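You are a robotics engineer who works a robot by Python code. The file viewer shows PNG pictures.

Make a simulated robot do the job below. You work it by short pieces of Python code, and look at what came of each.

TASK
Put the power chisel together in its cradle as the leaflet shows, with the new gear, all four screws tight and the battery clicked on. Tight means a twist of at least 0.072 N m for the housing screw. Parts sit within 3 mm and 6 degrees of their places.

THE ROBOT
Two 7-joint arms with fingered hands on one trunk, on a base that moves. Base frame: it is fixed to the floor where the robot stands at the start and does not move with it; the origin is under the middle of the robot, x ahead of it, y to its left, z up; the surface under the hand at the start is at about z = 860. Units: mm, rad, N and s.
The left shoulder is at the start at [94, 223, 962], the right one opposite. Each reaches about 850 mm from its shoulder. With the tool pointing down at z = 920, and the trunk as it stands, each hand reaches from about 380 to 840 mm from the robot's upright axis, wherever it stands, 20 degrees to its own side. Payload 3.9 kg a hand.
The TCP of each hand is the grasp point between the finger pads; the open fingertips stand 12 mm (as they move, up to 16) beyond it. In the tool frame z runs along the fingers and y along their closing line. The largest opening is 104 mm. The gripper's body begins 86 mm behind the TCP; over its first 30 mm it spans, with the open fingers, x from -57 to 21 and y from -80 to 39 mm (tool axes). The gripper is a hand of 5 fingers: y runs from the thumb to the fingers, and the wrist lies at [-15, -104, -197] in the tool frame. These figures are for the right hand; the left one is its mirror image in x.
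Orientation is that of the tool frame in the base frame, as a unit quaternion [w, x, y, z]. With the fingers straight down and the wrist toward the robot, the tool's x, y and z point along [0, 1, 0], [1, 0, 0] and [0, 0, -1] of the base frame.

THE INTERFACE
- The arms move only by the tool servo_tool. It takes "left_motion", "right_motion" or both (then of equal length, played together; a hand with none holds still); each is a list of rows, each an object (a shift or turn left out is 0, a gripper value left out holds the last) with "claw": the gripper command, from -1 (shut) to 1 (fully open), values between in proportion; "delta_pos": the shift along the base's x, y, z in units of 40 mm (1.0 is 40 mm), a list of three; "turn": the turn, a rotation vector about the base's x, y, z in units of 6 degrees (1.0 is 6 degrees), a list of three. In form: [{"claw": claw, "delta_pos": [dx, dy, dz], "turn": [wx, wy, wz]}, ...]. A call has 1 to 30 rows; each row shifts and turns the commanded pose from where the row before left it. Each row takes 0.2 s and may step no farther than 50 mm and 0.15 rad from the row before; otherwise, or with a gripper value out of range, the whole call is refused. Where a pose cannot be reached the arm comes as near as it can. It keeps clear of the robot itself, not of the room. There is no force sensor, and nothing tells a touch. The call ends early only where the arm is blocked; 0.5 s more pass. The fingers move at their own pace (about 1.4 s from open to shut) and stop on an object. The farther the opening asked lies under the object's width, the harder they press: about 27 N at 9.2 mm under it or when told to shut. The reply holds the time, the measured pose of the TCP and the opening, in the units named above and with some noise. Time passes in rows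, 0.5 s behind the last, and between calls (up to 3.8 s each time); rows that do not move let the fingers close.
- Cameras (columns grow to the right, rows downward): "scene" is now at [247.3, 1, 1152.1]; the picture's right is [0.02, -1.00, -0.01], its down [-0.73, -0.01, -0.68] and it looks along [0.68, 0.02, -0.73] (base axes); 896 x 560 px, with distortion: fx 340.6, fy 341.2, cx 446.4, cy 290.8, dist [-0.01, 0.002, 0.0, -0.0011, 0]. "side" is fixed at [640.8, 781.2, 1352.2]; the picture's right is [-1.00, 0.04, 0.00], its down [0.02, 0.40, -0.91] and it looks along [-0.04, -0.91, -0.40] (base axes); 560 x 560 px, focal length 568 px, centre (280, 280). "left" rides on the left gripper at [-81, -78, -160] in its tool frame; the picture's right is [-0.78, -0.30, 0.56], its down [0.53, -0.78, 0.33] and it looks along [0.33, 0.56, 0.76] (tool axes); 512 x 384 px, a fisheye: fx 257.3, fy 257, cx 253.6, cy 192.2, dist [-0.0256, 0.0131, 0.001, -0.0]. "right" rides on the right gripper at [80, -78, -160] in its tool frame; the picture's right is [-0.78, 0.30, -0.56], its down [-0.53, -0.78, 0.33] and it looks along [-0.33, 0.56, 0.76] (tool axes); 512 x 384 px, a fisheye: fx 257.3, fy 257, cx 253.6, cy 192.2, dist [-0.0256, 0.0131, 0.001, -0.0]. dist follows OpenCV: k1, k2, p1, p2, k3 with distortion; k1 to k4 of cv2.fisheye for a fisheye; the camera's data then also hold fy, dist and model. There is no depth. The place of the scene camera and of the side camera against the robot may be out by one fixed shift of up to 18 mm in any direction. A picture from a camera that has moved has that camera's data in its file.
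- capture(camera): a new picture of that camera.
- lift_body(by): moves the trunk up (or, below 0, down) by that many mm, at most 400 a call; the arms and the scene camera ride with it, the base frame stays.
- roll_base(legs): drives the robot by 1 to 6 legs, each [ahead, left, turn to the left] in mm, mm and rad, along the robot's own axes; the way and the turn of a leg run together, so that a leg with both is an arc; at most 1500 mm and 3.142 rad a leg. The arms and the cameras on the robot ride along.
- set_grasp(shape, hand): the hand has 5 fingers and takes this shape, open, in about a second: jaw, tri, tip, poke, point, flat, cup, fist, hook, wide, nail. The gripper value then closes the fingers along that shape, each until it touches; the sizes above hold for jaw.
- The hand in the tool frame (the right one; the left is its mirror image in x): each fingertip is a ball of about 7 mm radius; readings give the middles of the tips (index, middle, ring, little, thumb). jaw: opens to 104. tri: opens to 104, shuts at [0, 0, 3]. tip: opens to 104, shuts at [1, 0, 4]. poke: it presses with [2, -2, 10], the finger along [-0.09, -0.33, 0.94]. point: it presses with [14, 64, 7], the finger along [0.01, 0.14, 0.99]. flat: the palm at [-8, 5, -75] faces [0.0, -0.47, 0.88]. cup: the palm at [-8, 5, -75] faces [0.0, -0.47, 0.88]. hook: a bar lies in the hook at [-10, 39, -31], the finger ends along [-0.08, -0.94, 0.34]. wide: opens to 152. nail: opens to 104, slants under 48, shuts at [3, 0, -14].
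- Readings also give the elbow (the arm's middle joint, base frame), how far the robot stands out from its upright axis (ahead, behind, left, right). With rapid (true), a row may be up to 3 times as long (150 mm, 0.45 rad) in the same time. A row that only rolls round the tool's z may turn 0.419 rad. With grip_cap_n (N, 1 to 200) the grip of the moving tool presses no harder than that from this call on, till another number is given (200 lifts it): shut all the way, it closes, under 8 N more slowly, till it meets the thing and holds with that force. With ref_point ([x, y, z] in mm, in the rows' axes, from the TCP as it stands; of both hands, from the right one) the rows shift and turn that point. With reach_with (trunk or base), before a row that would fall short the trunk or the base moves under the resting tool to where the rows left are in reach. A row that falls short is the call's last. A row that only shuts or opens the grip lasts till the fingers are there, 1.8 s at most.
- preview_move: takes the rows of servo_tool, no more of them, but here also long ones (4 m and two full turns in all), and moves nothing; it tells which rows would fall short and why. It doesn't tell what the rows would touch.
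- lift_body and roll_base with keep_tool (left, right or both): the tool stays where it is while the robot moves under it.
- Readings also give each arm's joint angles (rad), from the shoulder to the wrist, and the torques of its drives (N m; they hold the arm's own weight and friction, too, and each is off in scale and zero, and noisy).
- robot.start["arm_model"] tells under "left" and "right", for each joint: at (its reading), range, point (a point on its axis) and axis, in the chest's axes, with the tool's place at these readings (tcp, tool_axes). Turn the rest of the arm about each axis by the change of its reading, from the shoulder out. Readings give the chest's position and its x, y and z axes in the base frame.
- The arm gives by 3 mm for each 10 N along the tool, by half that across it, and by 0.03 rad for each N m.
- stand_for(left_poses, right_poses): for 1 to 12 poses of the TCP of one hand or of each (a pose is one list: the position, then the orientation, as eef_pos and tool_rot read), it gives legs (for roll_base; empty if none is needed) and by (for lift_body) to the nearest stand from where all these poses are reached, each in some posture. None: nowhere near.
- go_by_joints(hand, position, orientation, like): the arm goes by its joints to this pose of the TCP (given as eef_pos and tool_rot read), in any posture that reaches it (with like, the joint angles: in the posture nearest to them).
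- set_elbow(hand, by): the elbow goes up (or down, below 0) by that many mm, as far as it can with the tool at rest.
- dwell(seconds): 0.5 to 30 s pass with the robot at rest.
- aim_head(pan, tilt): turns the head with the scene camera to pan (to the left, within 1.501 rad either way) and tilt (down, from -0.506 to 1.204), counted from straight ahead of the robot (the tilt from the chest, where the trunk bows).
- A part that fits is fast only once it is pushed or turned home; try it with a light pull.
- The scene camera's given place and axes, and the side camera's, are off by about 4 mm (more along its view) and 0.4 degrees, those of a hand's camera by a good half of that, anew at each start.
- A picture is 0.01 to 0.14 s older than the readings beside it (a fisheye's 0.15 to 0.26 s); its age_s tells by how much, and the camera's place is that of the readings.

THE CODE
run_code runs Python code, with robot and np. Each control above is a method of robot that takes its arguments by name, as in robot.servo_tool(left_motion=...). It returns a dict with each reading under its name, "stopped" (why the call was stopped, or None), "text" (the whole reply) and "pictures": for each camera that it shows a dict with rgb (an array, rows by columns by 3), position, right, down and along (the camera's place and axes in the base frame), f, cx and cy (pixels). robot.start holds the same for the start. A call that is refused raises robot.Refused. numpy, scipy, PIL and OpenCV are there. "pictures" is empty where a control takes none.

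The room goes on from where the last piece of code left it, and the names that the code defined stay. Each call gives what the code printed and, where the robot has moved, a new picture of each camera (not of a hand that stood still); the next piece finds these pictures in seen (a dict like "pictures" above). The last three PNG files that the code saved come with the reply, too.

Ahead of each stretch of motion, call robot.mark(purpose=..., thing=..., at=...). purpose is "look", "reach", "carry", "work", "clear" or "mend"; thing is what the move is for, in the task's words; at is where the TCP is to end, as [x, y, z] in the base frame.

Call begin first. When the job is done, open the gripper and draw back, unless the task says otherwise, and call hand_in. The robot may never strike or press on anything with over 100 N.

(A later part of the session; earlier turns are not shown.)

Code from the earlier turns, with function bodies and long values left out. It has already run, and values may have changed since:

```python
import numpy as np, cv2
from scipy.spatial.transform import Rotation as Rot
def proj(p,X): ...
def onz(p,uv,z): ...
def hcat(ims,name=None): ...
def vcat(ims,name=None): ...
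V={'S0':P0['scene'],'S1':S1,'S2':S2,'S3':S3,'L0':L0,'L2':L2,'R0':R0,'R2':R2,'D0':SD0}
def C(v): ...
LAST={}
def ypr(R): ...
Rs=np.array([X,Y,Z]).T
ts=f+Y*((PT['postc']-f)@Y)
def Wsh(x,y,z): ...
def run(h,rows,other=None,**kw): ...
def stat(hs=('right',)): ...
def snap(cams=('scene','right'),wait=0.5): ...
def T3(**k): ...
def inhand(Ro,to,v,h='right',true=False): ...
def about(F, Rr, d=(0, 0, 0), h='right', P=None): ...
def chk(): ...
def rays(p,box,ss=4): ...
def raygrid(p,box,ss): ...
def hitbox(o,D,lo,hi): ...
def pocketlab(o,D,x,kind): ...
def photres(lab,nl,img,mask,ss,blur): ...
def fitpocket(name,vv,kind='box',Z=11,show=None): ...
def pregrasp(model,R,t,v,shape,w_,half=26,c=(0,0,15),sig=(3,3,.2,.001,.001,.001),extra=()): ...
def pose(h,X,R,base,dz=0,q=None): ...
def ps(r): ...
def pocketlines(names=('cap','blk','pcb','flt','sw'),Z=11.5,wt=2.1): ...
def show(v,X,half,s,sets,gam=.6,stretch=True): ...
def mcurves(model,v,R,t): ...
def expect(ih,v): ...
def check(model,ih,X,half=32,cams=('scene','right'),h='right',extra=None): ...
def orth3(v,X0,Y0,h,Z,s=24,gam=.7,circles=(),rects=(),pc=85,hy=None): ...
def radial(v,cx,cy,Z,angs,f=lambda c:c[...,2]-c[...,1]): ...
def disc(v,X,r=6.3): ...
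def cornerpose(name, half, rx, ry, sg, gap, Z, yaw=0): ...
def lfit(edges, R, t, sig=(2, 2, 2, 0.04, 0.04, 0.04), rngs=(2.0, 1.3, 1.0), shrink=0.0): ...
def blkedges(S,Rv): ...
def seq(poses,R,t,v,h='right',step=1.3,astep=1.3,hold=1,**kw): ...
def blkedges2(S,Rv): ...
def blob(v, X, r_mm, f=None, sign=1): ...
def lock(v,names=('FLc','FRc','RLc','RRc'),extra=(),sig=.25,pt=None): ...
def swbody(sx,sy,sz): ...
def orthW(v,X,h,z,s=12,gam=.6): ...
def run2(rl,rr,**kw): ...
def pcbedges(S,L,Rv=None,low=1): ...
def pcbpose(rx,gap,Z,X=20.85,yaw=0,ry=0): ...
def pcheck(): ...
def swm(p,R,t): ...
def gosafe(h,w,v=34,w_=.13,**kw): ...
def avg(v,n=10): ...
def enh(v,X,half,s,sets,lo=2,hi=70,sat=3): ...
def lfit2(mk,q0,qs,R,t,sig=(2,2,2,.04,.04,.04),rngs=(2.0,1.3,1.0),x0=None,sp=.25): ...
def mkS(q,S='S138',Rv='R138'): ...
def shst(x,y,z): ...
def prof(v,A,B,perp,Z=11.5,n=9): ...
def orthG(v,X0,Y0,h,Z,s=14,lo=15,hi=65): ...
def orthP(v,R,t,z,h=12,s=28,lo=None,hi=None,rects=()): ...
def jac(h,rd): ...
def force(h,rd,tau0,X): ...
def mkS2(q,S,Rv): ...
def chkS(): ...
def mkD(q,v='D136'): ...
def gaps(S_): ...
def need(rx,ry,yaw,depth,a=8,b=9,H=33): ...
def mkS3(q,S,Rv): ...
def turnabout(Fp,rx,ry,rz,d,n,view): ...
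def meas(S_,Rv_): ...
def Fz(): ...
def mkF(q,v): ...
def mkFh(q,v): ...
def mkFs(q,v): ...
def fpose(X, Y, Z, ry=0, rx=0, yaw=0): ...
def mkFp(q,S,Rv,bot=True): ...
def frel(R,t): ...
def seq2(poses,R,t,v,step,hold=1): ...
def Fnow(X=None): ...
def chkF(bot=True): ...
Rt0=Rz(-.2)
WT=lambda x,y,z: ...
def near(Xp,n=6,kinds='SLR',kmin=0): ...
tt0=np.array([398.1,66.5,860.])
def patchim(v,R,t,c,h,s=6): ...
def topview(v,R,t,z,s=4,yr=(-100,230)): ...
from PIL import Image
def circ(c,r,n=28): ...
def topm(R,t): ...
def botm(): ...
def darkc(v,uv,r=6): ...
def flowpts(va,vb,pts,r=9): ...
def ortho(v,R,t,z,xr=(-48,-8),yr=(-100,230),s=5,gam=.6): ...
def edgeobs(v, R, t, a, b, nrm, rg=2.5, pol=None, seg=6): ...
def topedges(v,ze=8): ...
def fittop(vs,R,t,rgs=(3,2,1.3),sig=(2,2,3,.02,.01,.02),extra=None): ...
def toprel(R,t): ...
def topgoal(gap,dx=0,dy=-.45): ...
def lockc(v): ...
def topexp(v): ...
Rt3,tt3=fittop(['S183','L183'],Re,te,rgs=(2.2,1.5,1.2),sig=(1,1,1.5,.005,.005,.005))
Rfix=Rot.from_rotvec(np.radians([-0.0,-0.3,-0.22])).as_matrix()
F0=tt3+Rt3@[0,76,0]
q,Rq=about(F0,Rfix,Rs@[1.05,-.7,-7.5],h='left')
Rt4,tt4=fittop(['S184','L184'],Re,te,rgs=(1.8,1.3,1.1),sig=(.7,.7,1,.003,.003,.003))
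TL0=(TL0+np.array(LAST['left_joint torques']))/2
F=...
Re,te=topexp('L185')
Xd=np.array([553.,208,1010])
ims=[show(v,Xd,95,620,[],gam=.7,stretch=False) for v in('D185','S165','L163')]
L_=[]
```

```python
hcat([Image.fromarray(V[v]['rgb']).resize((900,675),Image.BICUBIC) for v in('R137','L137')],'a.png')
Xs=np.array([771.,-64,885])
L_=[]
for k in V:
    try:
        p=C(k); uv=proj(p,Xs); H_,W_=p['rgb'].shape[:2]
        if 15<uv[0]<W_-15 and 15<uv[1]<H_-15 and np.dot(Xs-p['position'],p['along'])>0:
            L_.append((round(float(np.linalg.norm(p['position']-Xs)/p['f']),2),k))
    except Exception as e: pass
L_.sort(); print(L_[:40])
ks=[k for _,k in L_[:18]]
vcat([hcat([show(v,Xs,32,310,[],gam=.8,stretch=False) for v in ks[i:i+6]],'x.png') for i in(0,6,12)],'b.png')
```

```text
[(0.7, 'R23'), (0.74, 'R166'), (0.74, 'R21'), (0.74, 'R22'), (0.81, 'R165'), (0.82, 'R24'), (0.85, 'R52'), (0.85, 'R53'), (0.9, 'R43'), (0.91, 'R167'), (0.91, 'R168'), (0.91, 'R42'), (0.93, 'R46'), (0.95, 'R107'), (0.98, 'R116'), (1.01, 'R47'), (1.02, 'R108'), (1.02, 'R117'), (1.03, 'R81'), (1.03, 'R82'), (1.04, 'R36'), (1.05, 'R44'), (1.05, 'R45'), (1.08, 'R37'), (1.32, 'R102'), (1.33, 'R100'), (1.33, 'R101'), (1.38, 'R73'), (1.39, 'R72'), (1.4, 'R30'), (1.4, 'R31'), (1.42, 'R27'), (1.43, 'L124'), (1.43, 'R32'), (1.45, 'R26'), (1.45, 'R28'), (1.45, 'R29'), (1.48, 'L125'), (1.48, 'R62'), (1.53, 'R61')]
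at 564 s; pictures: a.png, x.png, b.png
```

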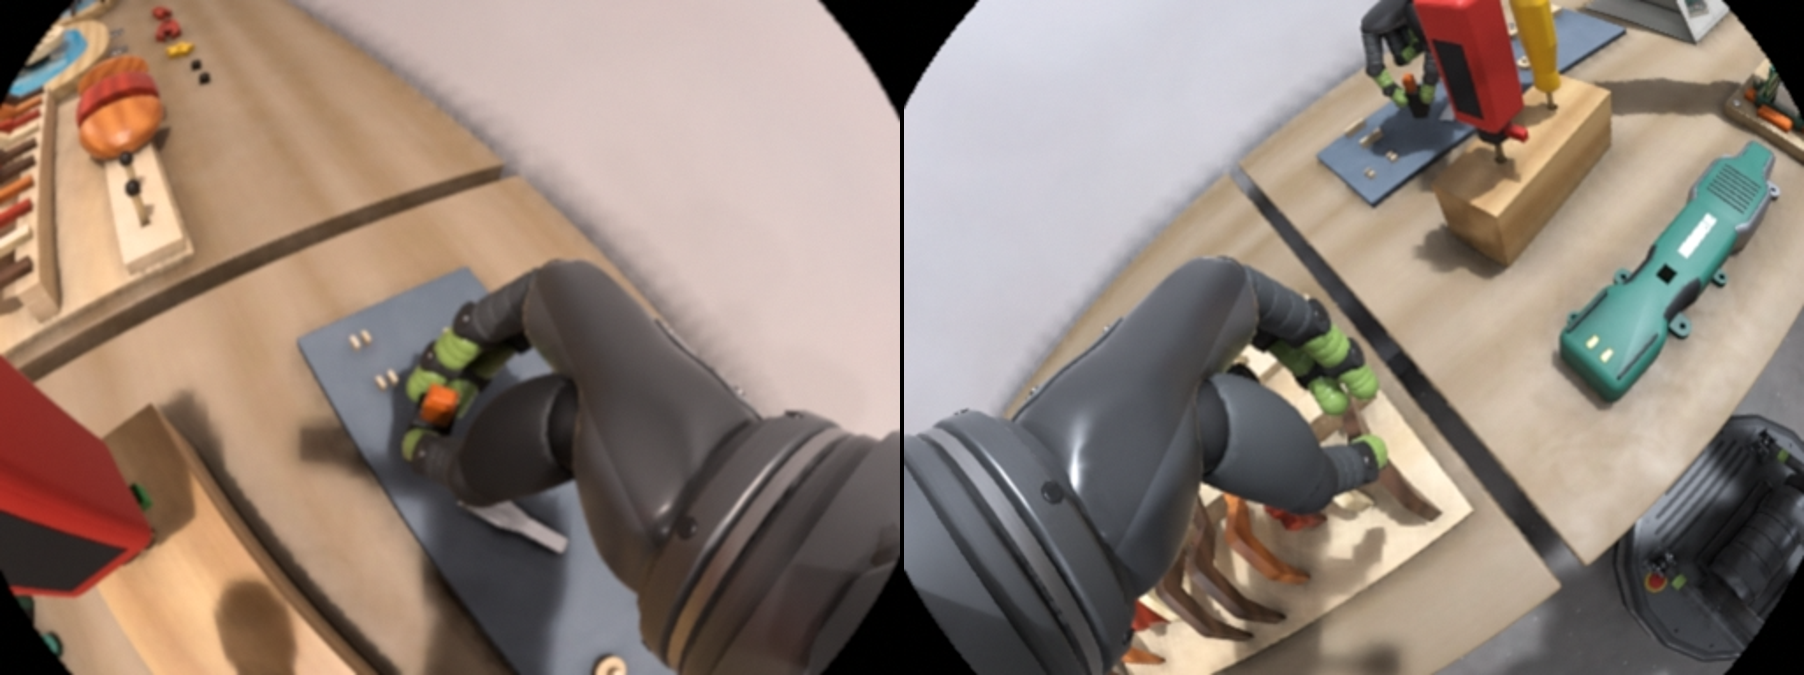

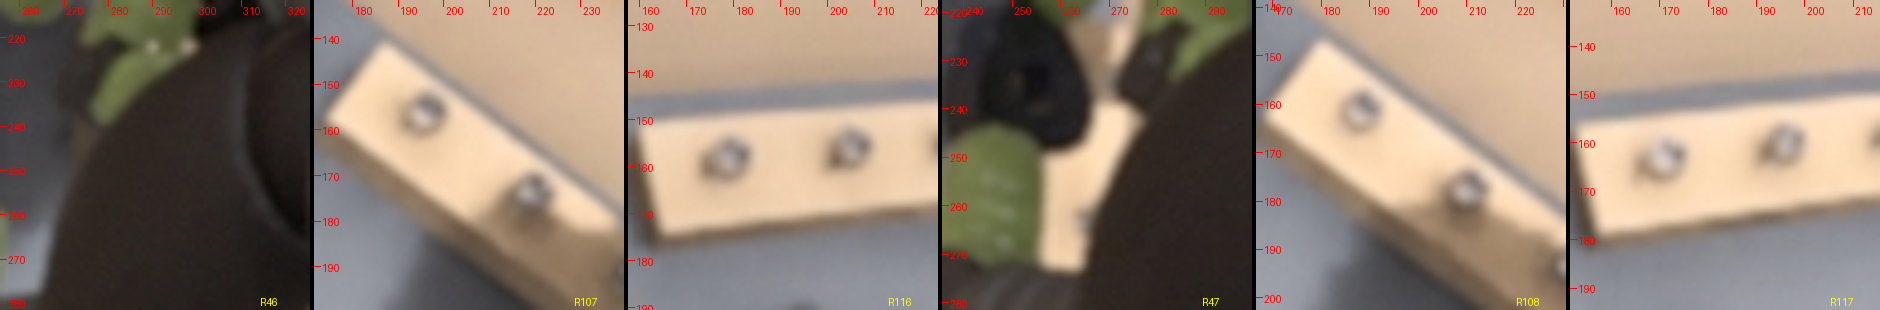

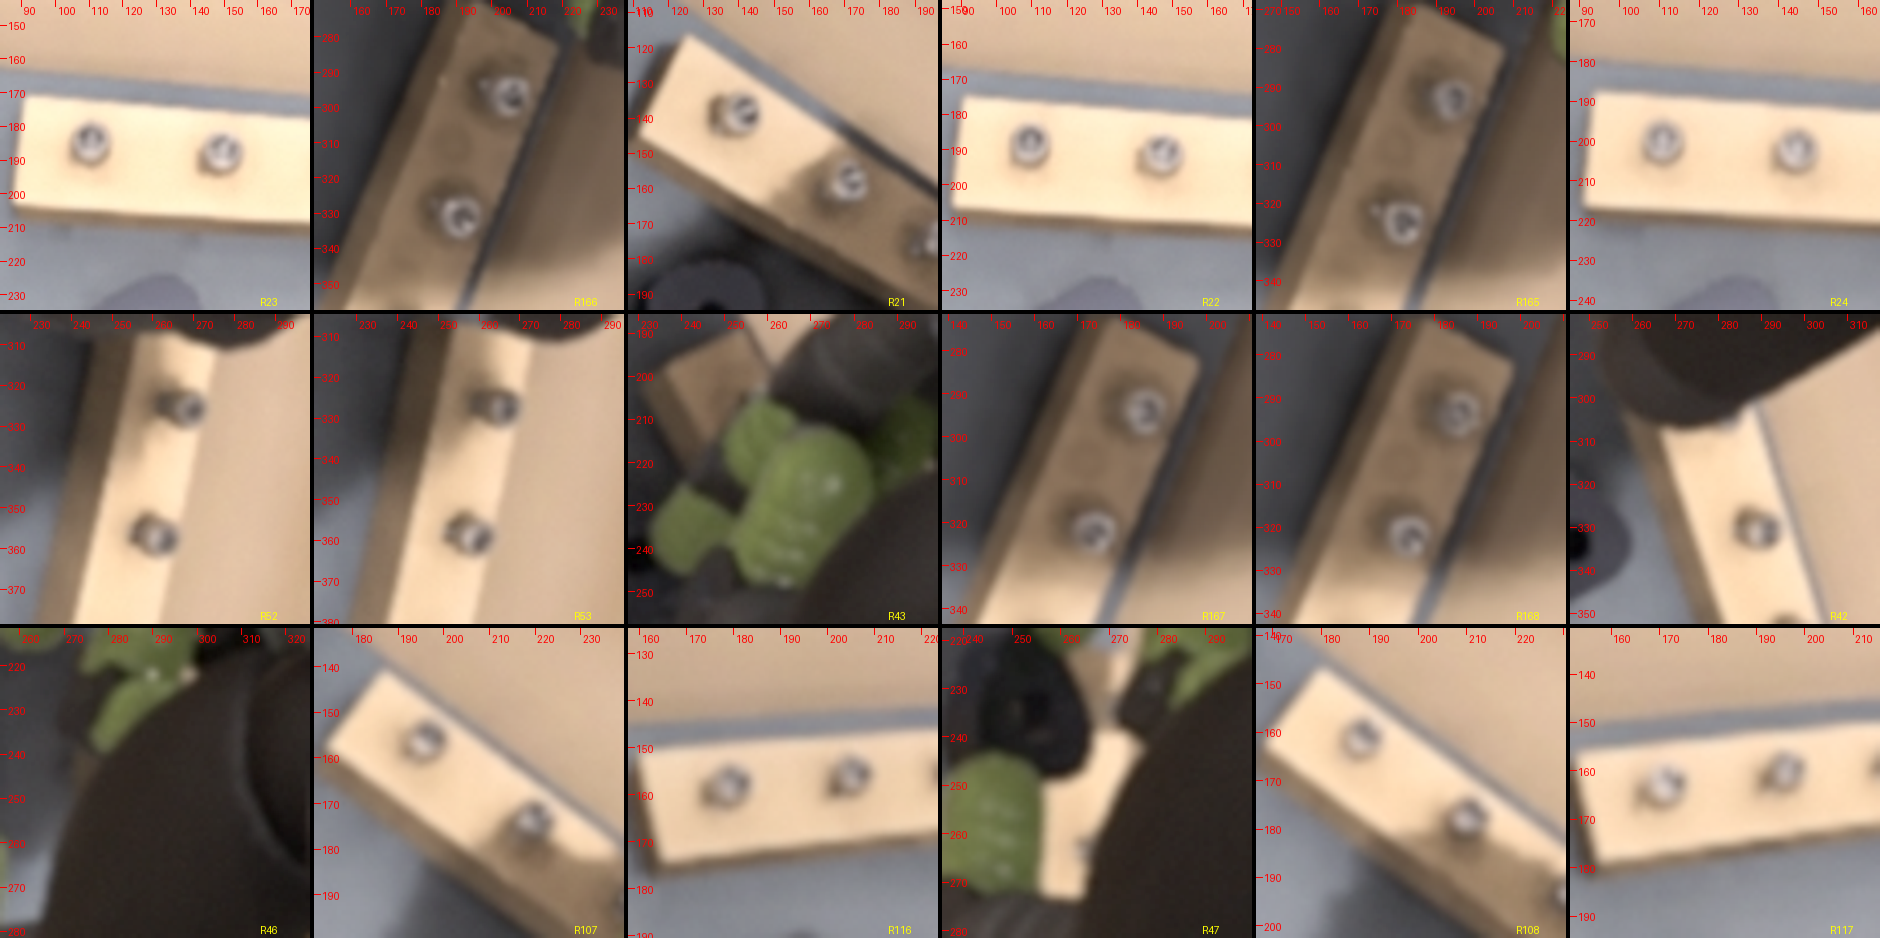

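```python
for k in V:
    rd=V[k].get('rd')
    if k[0]=='R' and rd and rd.get('right_shape') in('nail','tip'):
        T=(np.array(rd['right_fingertips'])-V[k]['right_P'])@V[k]['right_R']
        print(k,rd['right_shape'],'op %.1f'%rd['right_opening'],V[k]['right_P'].round(1),ypr(V[k]['right_R']).round(0),'idx',T[0].round(1),'th',T[4].round(1),'mid',T[1].round(0),'lit',T[3].round(0))
```

```text
R20 tip op 97.5 [ 448.9 -188.4  988. ] [54. -0.  0.] idx [504.5 -61.  987.4] th [ 437.7 -156.8  987.1] mid [ 478. -116. 1033.] lit [ 496. -136. 1051.]
R21 tip op 39.2 [ 727.4 -142.5  918. ] [-18.  -0. -22.] idx [ 284.4 -745.1  870.5] th [ 235.4 -727.8  890.6] mid [ 274. -743.  930.] lit [ 268. -770.  947.]
R22 tip op 29.9 [ 733.1 -151.1  889.5] [-32.   0.   5.] idx [-316.5 -708.7  865.2] th [-354.2 -684.9  862. ] mid [-347. -702.  914.] lit [-367. -723.  927.]
R23 tip op 19.3 [ 733.9 -149.8  880. ] [-32.   0.   5.] idx [-326.6 -708.   851.8] th [-351.1 -693.3  851.2] mid [-351. -706.  903.] lit [-371. -727.  916.]
R24 tip op 18.8 [ 733.3 -150.4  912.6] [-32.   0.   5.] idx [-325.  -708.4  885.7] th [-351.5 -692.3  884.6] mid [-352. -705.  942.] lit [-371. -727.  953.]
R25 tip op 0.4 [ 402.2 -323.   938.5] [45. -0.  5.] idx [424.4 -55.1 979.5] th [419.1 -64.1 979.4] mid [ 421.  -67. 1041.] lit [ 438.  -91. 1055.]
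R29 nail op 31.6 [555.3 -93.2 891.4] [45.  0. -0.] idx [ 476.1 -308.6  905. ] th [ 444.3 -343.1  905.2] mid [ 465. -336.  937.] lit [ 482. -357.  951.]
R30 nail op 31.6 [550.4 -91.1 852.6] [45.  0.  0.] idx [ 464.9 -303.2  870.7] th [ 433.2 -337.7  870.9] mid [ 454. -330.  903.] lit [ 471. -351.  917.]
R31 nail op 15.6 [550.2 -90.9 853.8] [45.  0.  0.] idx [ 458.3 -311.4  869.8] th [ 435.5 -333.6  871.4] mid [ 453. -333.  910.] lit [ 470. -354.  922.]
R32 nail op 14.8 [550.7 -90.1 875.7] [45.  0.  0.] idx [ 458.  -308.3  892.3] th [ 435.6 -331.4  894.4] mid [ 454. -330.  936.] lit [ 472. -351.  948.]
R33 nail op 14.8 [ 403.4 -321.5  917.9] [45.  0.  0.] idx [515.2 -42.1 934.3] th [493.6 -65.1 936. ] mid [512. -64. 978.] lit [530. -85. 990.]
R34 nail op 14.8 [ 402.9 -318.9  908.9] [45. -2.  1.] idx [498.6 -79.9 930.8] th [ 476.9 -103.   931.4] mid [ 495. -104.  973.] lit [ 512. -125.  985.]
R35 nail op 28.6 [ 428.3 -285.3  943.8] [45.  0.  1.] idx [510.4 -80.2 962.1] th [ 478.9 -112.1  963.8] mid [ 499. -106.  995.] lit [ 516. -128. 1012.]
R45 nail op 99.2 [719.6 -53.9 935.5] [45.  0.  0.] idx [ 579.3 -429.3  938.2] th [ 496.3 -512.4  937.5] mid [ 543. -479.  987.] lit [ 557. -502. 1001.]
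R46 nail op 32.8 [714.6 -59.4 883.6] [ 65.   0. -12.] idx [ 852.  -226.2  735.9] th [ 832.6 -270.8  741.7] mid [ 858. -255.  769.] lit [ 883. -272.  778.]
R47 nail op 19.5 [714.7 -58.5 912.9] [ 65.  -0. -12.] idx [ 855.  -231.4  765.8] th [ 840.2 -263.2  771.1] mid [ 865. -255.  805.] lit [ 891. -270.  813.]
R48 nail op 20.3 [ 405.  -322.2  921.6] [ 65.  -0. -12.] idx [691.3 138.  809.4] th [678.  105.6 812.9] mid [702. 115. 848.] lit [728.  99. 855.]
R49 nail op 20.3 [ 406.6 -317.2  918.7] [121.  -2. -17.] idx [442.4 462.6 857.3] th [460.5 432.9 851.5] mid [473. 450. 889.] lit [502. 460. 894.]
R50 nail op 20.7 [ 405.6 -318.4  913.5] [121.  -2. -17.] idx [436.6 462.9 854.4] th [454.8 433.3 848.6] mid [467. 450. 886.] lit [496. 461. 891.]
R51 nail op 36.0 [ 404.5 -316.   919.4] [121.  -2. -17.] idx [437.7 468.4 859.7] th [462.5 424.7 852. ] mid [470. 448. 884.] lit [497. 458. 891.]
R52 nail op 34.0 [735.4  15.6 885. ] [ 78.   0. -12.] idx [ 888.9 -141.6  731.7] th [ 878.6 -190.1  735.2] mid [ 901. -171.  763.] lit [ 928. -180.  773.]
R53 nail op 15.2 [736.9  17.8 886.1] [ 78.   0. -12.] idx [ 887.5 -153.6  733.7] th [ 881.9 -184.7  734.4] mid [ 904. -173.  772.] lit [ 933. -183.  778.]
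R54 nail op 14.7 [ 405.7 -322.3  918.9] [ 65.  -0. -13.] idx [704.6 132.5 793.8] th [693.3 103.6 796.8] mid [718. 112. 835.] lit [745.  96. 841.]
R55 nail op 15.2 [ 408.5 -321.   915.7] [ 65.  -0. -13.] idx [705.4 131.2 790.4] th [694.8 103.2 795. ] mid [719. 110. 832.] lit [746.  95. 838.]
R56 nail op 15.1 [ 408.3 -320.5  909.7] [ 65.  -1. -14.] idx [723.7 121.3 767.8] th [713.1  93.3 772.4] mid [738. 100. 808.] lit [765.  84. 814.]
R57 nail op 33.8 [ 407.4 -321.1  948.5] [ 65.  -1. -15.] idx [738.6 130.5 803.8] th [718.8  86.6 810.1] mid [745. 101. 837.] lit [772.  86. 845.]
at 564 s; pictures: none, as the robot has not moved
```

```python
for k in V:
    rd=V[k].get('rd')
    if k[0]=='R' and rd and rd.get('right_shape') in('nail','tip'):
        print(k,rd['right_shape'],'op %.1f'%rd['right_opening'],'z %.1f'%V[k]['right_P'][2],rd['right_fingertips'])
ims=[show(v,V[v]['right_P']+V[v]['right_R']@[0,0,z],32,450,[],gam=.6) for v,z in(('R24',0),('R25',0),('R32',-14),('R53',-14))]
hcat(ims,'a.png')
ks=[k for k in('S24','S25','S33','S34','S48','S50','S54','S56') if k in V]
vcat([hcat([show(v,V[v]['right_P']+[0,0,15],40,450,[],gam=.7) for v in ks[i:i+4]],'x.png') for i in(0,4) if ks[i:i+4]],'b.png')
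```

```text
R20 tip op 97.5 z 988.0 [[1.7, 57.8, 1.7], [-9.0, -2.6, -44.4], [-25.0, -6.7, -55.0], [-35.8, -8.1, -62.0], [0.2, -59.0, 1.8]]
R21 tip op 39.2 z 918.0 [[0.1, 27.4, 3.6], [-8.1, -3.8, -47.3], [-25.3, -6.6, -55.7], [-36.8, -7.4, -61.4], [0.2, -28.3, 3.4]]
R22 tip op 29.9 z 889.5 [[0.5, 22.2, 3.8], [-8.1, -3.8, -47.3], [-25.3, -6.6, -55.7], [-35.8, -8.2, -61.9], [0.7, -22.5, 3.7]]
R23 tip op 19.3 z 880.0 [[0.4, 14.6, 3.4], [-8.8, -3.4, -50.3], [-25.0, -6.9, -57.3], [-36.6, -8.3, -64.1], [-0.1, -14.0, 1.8]]
R24 tip op 18.8 z 912.6 [[0.1, 16.6, 3.5], [-8.9, -3.4, -54.6], [-24.9, -4.8, -62.4], [-36.7, -7.7, -67.5], [-0.3, -14.4, 2.3]]
R25 tip op 0.4 z 938.5 [[2.3, 5.5, 3.2], [-7.7, -1.3, -58.9], [-24.9, -4.0, -66.1], [-37.5, -5.2, -71.0], [-0.4, -4.6, 2.8]]
R29 nail op 31.6 z 891.4 [[2.3, 22.9, -15.0], [-9.2, -3.9, -47.0], [-25.1, -7.1, -55.0], [-36.1, -7.0, -61.0], [0.3, -23.9, -15.1]]
R30 nail op 31.6 z 852.6 [[2.3, 22.9, -15.0], [-9.2, -3.9, -47.0], [-25.1, -7.1, -55.0], [-36.1, -7.0, -61.0], [0.3, -23.9, -15.1]]
R31 nail op 15.6 z 853.8 [[2.7, 14.7, -13.8], [-9.3, -4.1, -53.7], [-24.5, -7.0, -60.8], [-35.8, -6.8, -65.7], [3.1, -17.1, -15.5]]
R32 nail op 14.8 z 875.7 [[3.6, 15.0, -13.4], [-9.5, -3.2, -57.0], [-24.8, -5.2, -63.9], [-37.0, -5.6, -69.0], [3.1, -17.1, -15.5]]
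R33 nail op 14.8 z 917.9 [[4.1, 14.5, -13.7], [-9.5, -3.2, -57.0], [-24.8, -5.2, -63.9], [-37.0, -5.6, -69.0], [3.1, -17.1, -15.5]]
R34 nail op 14.8 z 908.9 [[4.1, 14.5, -13.7], [-9.5, -3.2, -57.0], [-24.8, -5.2, -63.9], [-37.0, -5.6, -69.0], [3.1, -17.1, -15.5]]
R35 nail op 28.6 z 943.8 [[1.5, 22.3, -13.1], [-8.7, -3.4, -46.5], [-25.3, -7.0, -56.5], [-36.5, -7.7, -63.0], [1.3, -22.5, -15.0]]
R45 nail op 99.2 z 935.5 [[0.7, 57.7, 2.3], [-9.1, -3.2, -46.4], [-25.3, -6.6, -55.6], [-35.9, -9.1, -60.8], [0.6, -59.7, 2.3]]
R46 nail op 32.8 z 883.6 [[2.0, 23.3, -13.0], [-9.1, -3.2, -46.4], [-25.3, -6.6, -55.6], [-37.2, -8.8, -60.4], [1.2, -25.7, -14.5]]
R47 nail op 19.5 z 912.9 [[2.6, 17.1, -13.5], [-9.2, -3.9, -53.7], [-25.1, -5.8, -62.7], [-36.6, -7.1, -66.8], [3.4, -18.3, -15.7]]
R48 nail op 20.3 z 921.6 [[3.3, 17.1, -14.1], [-8.3, -3.0, -53.9], [-25.3, -5.0, -60.7], [-36.6, -7.1, -66.8], [2.1, -18.1, -14.8]]
R49 nail op 20.3 z 918.7 [[3.3, 17.1, -14.1], [-8.3, -3.0, -53.9], [-25.3, -5.0, -60.7], [-36.6, -7.1, -66.8], [2.1, -18.1, -14.8]]
R50 nail op 20.7 z 913.5 [[3.3, 17.1, -14.1], [-8.3, -3.0, -53.9], [-25.3, -5.0, -60.7], [-36.6, -7.1, -66.8], [2.1, -18.1, -14.8]]
R51 nail op 36.0 z 919.4 [[1.2, 25.0, -13.9], [-9.4, -3.6, -47.0], [-24.9, -7.1, -55.8], [-35.5, -7.6, -61.8], [1.2, -25.8, -15.1]]
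R52 nail op 34.0 z 885.0 [[2.2, 23.9, -13.8], [-9.4, -3.6, -47.0], [-25.0, -7.2, -55.1], [-35.5, -7.6, -61.8], [2.6, -25.7, -14.9]]
R53 nail op 15.2 z 886.1 [[3.0, 14.7, -14.4], [-8.9, -3.2, -55.2], [-24.6, -5.5, -62.3], [-37.4, -7.2, -66.7], [2.1, -16.9, -13.9]]
R54 nail op 14.7 z 918.9 [[3.8, 14.2, -13.5], [-8.8, -2.8, -56.7], [-24.4, -4.7, -64.1], [-37.3, -6.7, -69.0], [2.1, -16.9, -13.9]]
R55 nail op 15.2 z 915.7 [[3.8, 14.2, -13.5], [-8.8, -2.8, -56.7], [-24.4, -4.7, -64.1], [-37.3, -6.7, -69.0], [2.2, -16.0, -15.6]]
R56 nail op 15.1 z 909.7 [[3.8, 14.2, -13.5], [-8.8, -2.8, -56.7], [-24.4, -4.7, -64.1], [-37.3, -6.7, -69.0], [2.2, -16.0, -15.6]]
R57 nail op 33.8 z 948.5 [[2.2, 23.4, -13.7], [-8.3, -3.8, -47.9], [-25.2, -6.7, -54.5], [-36.3, -7.5, -62.2], [2.3, -25.1, -15.2]]
at 564 s; pictures: a.png, x.png, b.png
```

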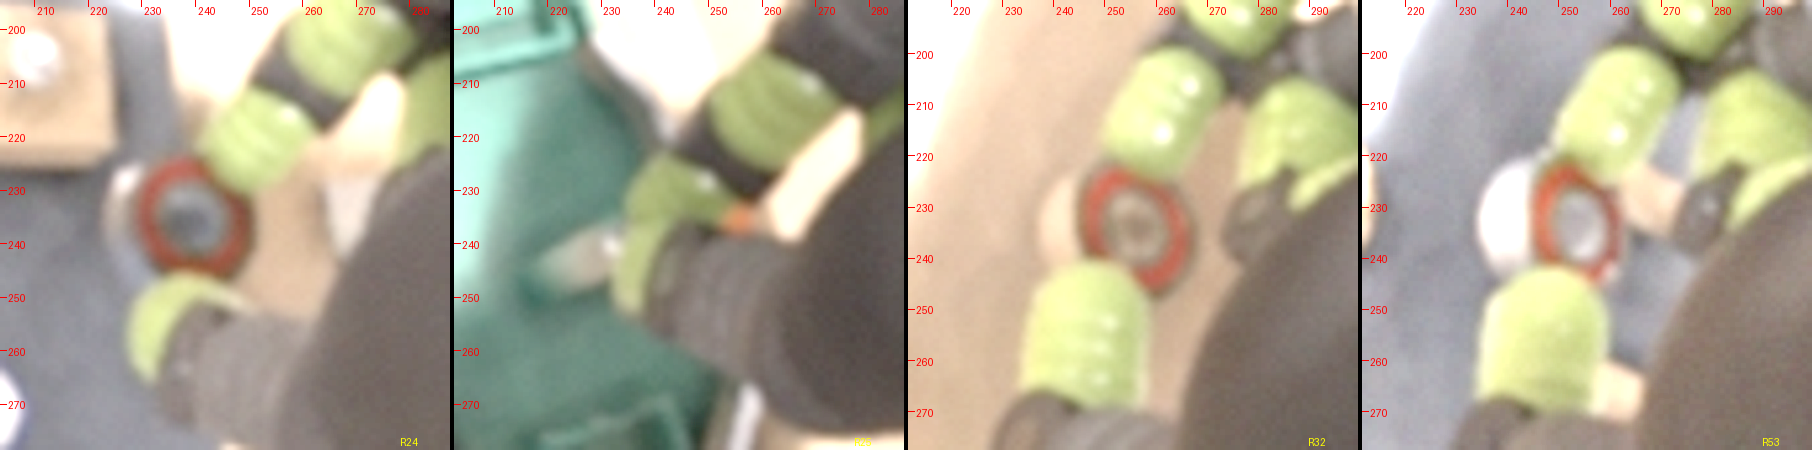

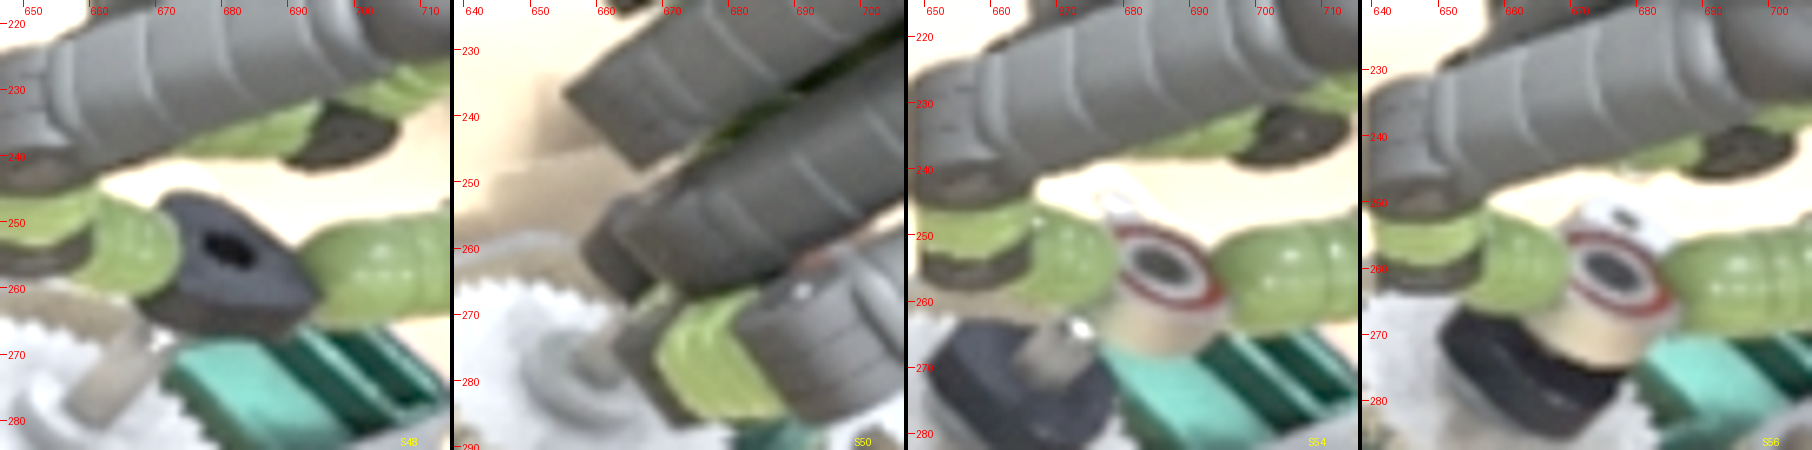

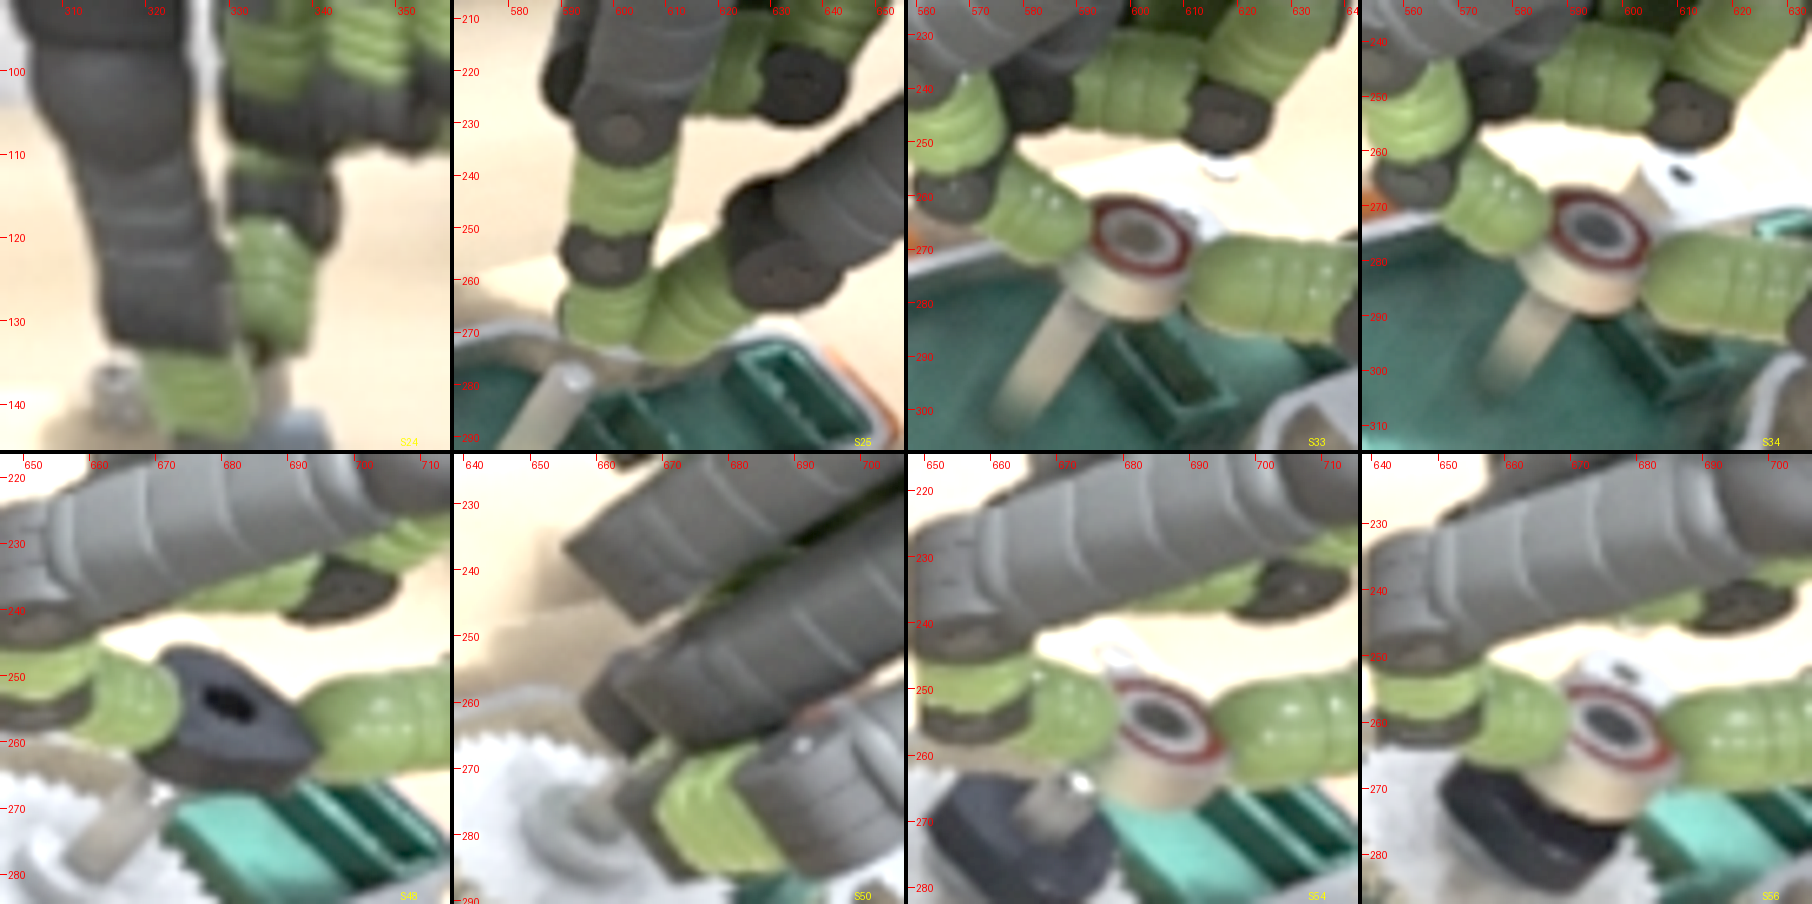

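```python
FN={'i0':((3.5,14.7,-13.7),6.5),'i1':((4.5,28,-24),6.5),'i2':((5,36,-44),8),'i3':((6,25,-85),9),
    't0':((2.7,-16.8,-15),7),'t1':((3,-38,-29),10),'t2':((0,-45,-65),11),
    'm0':((-9,-3,-56),6.5),'m1':((-9,5,-39),6.5),'m2':((-10,27,-42),8),'r1':((-25,3,-45),6.5),'r2':((-26,25,-46),8),'l1':((-37,0,-51),6),'l2':((-39,19,-52),7)}
def ballc(v,X,r):
    d=X-C(v)['position']; d/=np.linalg.norm(d); a=np.cross(d,[0,0,1.]); a/=np.linalg.norm(a); b=np.cross(d,a); th=np.linspace(0,2*np.pi,36); return X+r*(np.outer(np.cos(th),a)+np.outer(np.sin(th),b))
def fingov(v,h='right',half=62,s=620):
    P,R=V[v][h+'_P'],V[v][h+'_R']; m=np.array([1 if h=='right' else -1,1,1]); col={'i':(255,0,255),'t':(0,0,255),'m':(255,0,0),'r':(0,255,255),'l':(255,255,0)}
    return show(v,P+R@[0,0,-32],half,s,[(col[k[0]],[ballc(v,P+R@(np.array(c)*m),r)]) for k,(c,r) in FN.items()],gam=.55)
vcat([hcat([fingov(v) for v in vs],'x.png') for vs in(('S33','R33','S56'),('R56','S50','S32'))],'a.png')
```

```text
at 564 s; pictures: x.png, a.png
```

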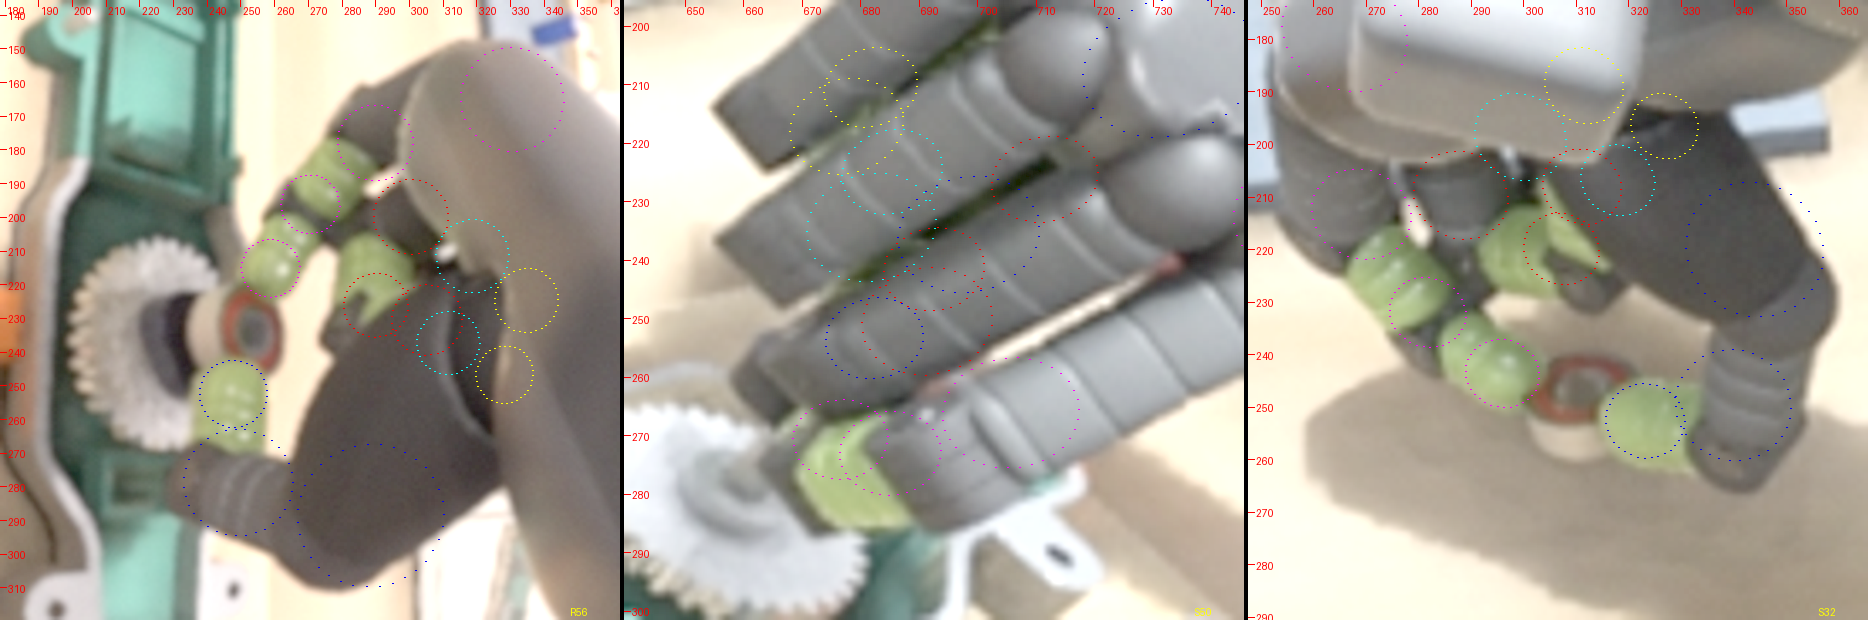

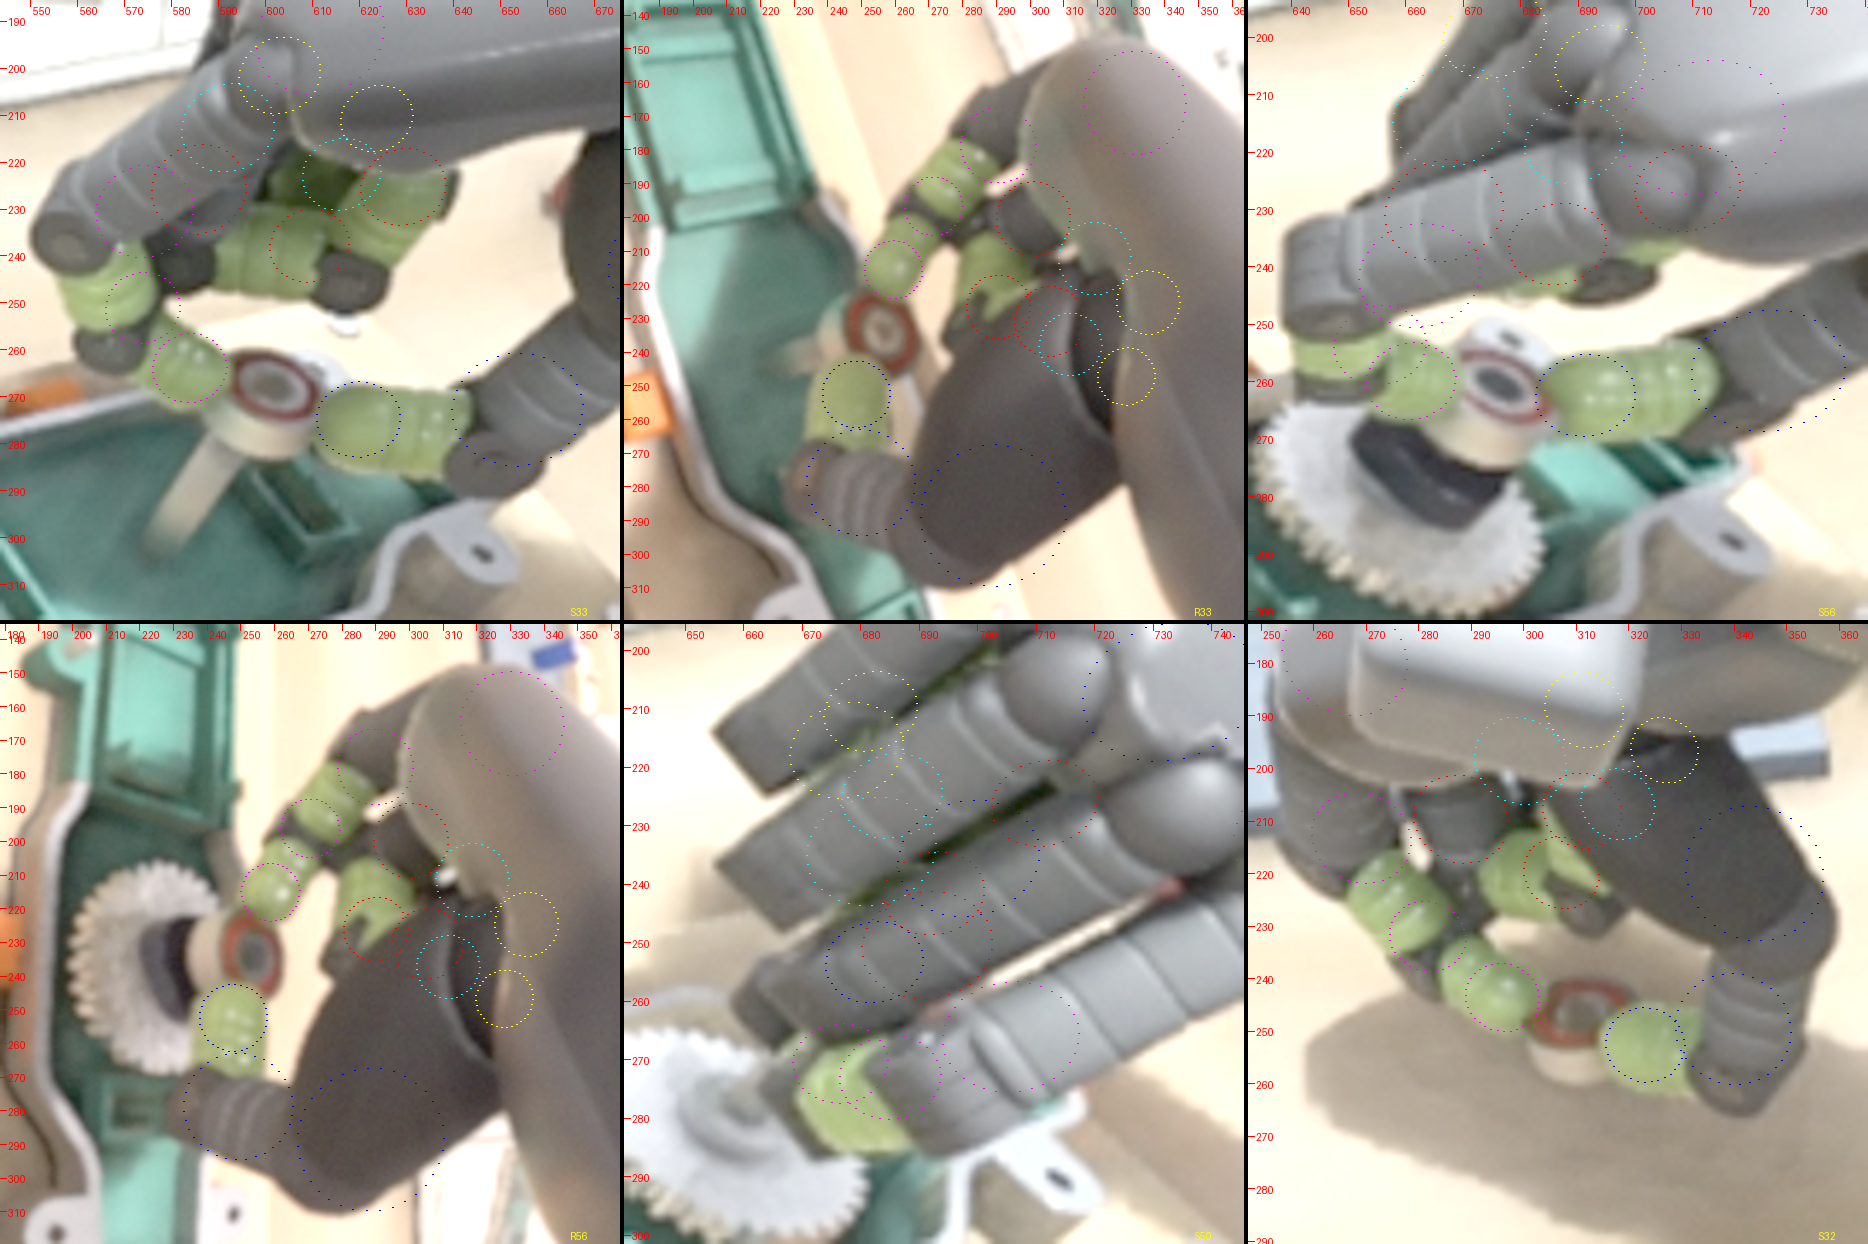

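```python
def ontool(v,uv,x,h='right'):
    p=C(v); a=onz(p,np.array(uv,float),900.); o=p['position']; P,R=V[v][h+'_P'],V[v][h+'_R']; o_=R.T@(o-P); d=R.T@(a-o); return (o_+d*(x-o_[0])/d[0]).round(1)
for nm,v,uv,x in(('iDIP','S33',(567,259),10.5),('iPIP','S33',(556,236),12),('mDIP','S33',(618,247),-3),('mPIP','S33',(582,243),-3),('tIP','S33',(649,284),12),
                 ('iDIP','S56',(648,260),10.5),('iPIP','S56',(646,248),12),('mDIP','S56',(695,243),-3),('tIP','S56',(716,263),12),('tIP','R33',(231,280),12),('mDIP','R33',(279,238),-3),('iDIP','R33',(262,201),10.5)):
    print(nm,v,ontool(v,uv,x))
for nm,a,b in(('tIP',(649,284),(231,280)),('mDIP',(618,247),(280,236)),('iDIP',(567,259),(263,202))):
    X=T3(S33=a,R33=b); X=X[0] if isinstance(X,tuple) else X; print(nm,(V['S33']['right_R'].T@(X-V['S33']['right_P'])).round(1))
# 'tip' shape for comparison
for nm,v,uv,x in(('iDIP','S25',(597,256),8),('iPIP','S25',(599,232),9),('tIP','S25',(629,259),9),('mDIP','S25',(635,223),-2)): print('tip',nm,ontool(v,uv,x))
vcat([topview('S110',Rt0,tt0,33.5),ortho('S182',Rs,ts,13.8,xr=(-45,45),s=4)],'a.png')
```

```text
iDIP S33 [ 10.5  30.8 -18.2]
iPIP S33 [ 12.   48.1 -38.1]
mDIP S33 [ -3.   -3.7 -37.3]
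mPIP S33 [ -3.   23.8 -29.3]
tIP S33 [ 12.  -37.4 -23.5]
iDIP S56 [ 10.5  34.5 -20.9]
iPIP S56 [ 12.   50.7 -40.9]
mDIP S56 [ -3.   -3.  -38.1]
tIP S56 [ 12.  -25.2 -32.3]
tIP R33 [ 12.  -42.5 -23.1]
mDIP R33 [ -3.   -7.  -38.2]
iDIP R33 [ 10.5  20.1 -23.7]
tIP [  8.8 -40.3 -19.5]
mDIP [ -4.6  -4.1 -36.3]
iDIP [  2.7  29.1 -11.4]
tip iDIP [ 8.  11.2 -9. ]
tip iPIP [  9.   20.  -30.9]
tip tIP [  9.  -11.8 -17. ]
tip mDIP [ -2.   -3.1 -42.5]
at 564 s; pictures: a.png
```

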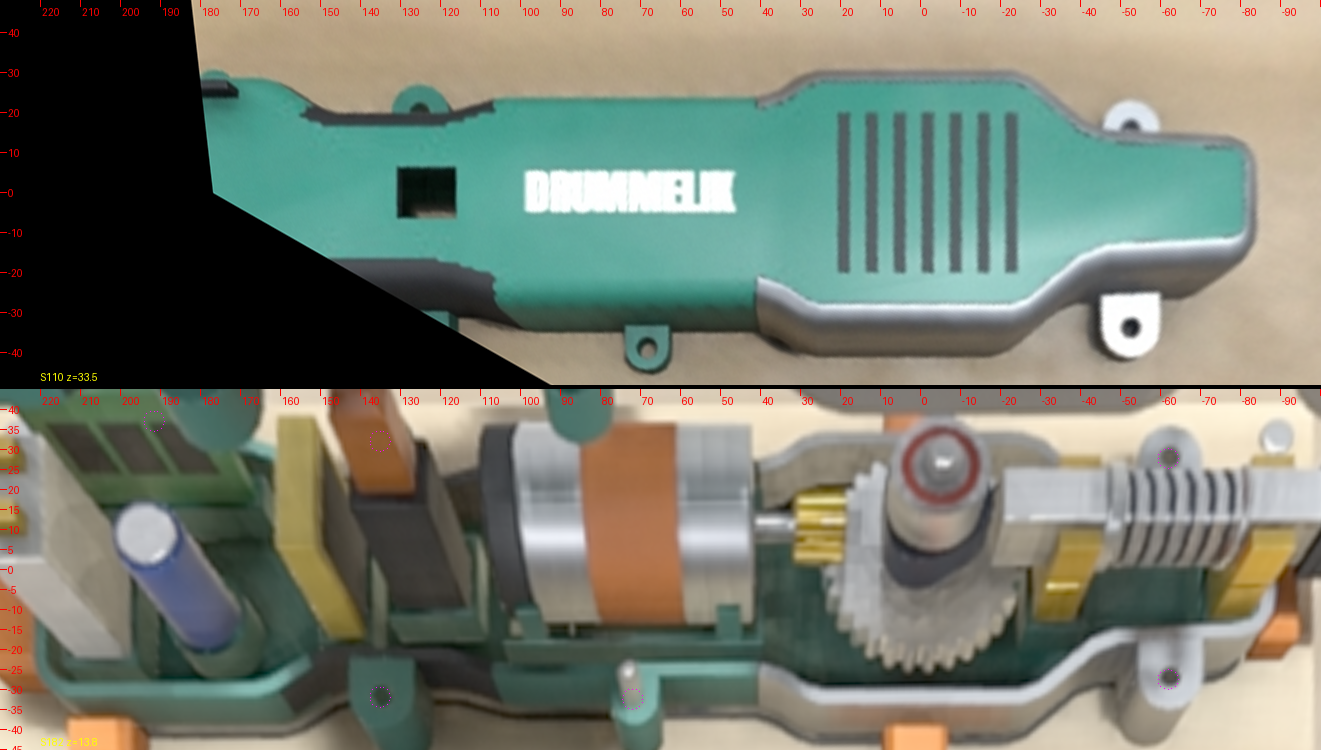

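```python
WY=np.array([(-86,9),(-84.5,13),(-80,15.6),(-50,18),(-45,19.7),(-40,23),(-35,27.5),(-30,31.5),(-25,33.6),(25,33.6),(31,31),(36,27.5),(41,26.35),(105,26.35),(111,24.6),(117,22.5),(122,22),(146,22),(152,23.7),(157,27.3),(162,30.6),(167,31.7),(212,31.7),(218,29),(220,24)],float)
import shapely if False else None
```

```text
Traceback (most recent call last):
  File "code386", line 2
    import shapely if False else None
                   ^^
SyntaxError: invalid syntax
at 564 s; pictures: none, as the robot has not moved
```

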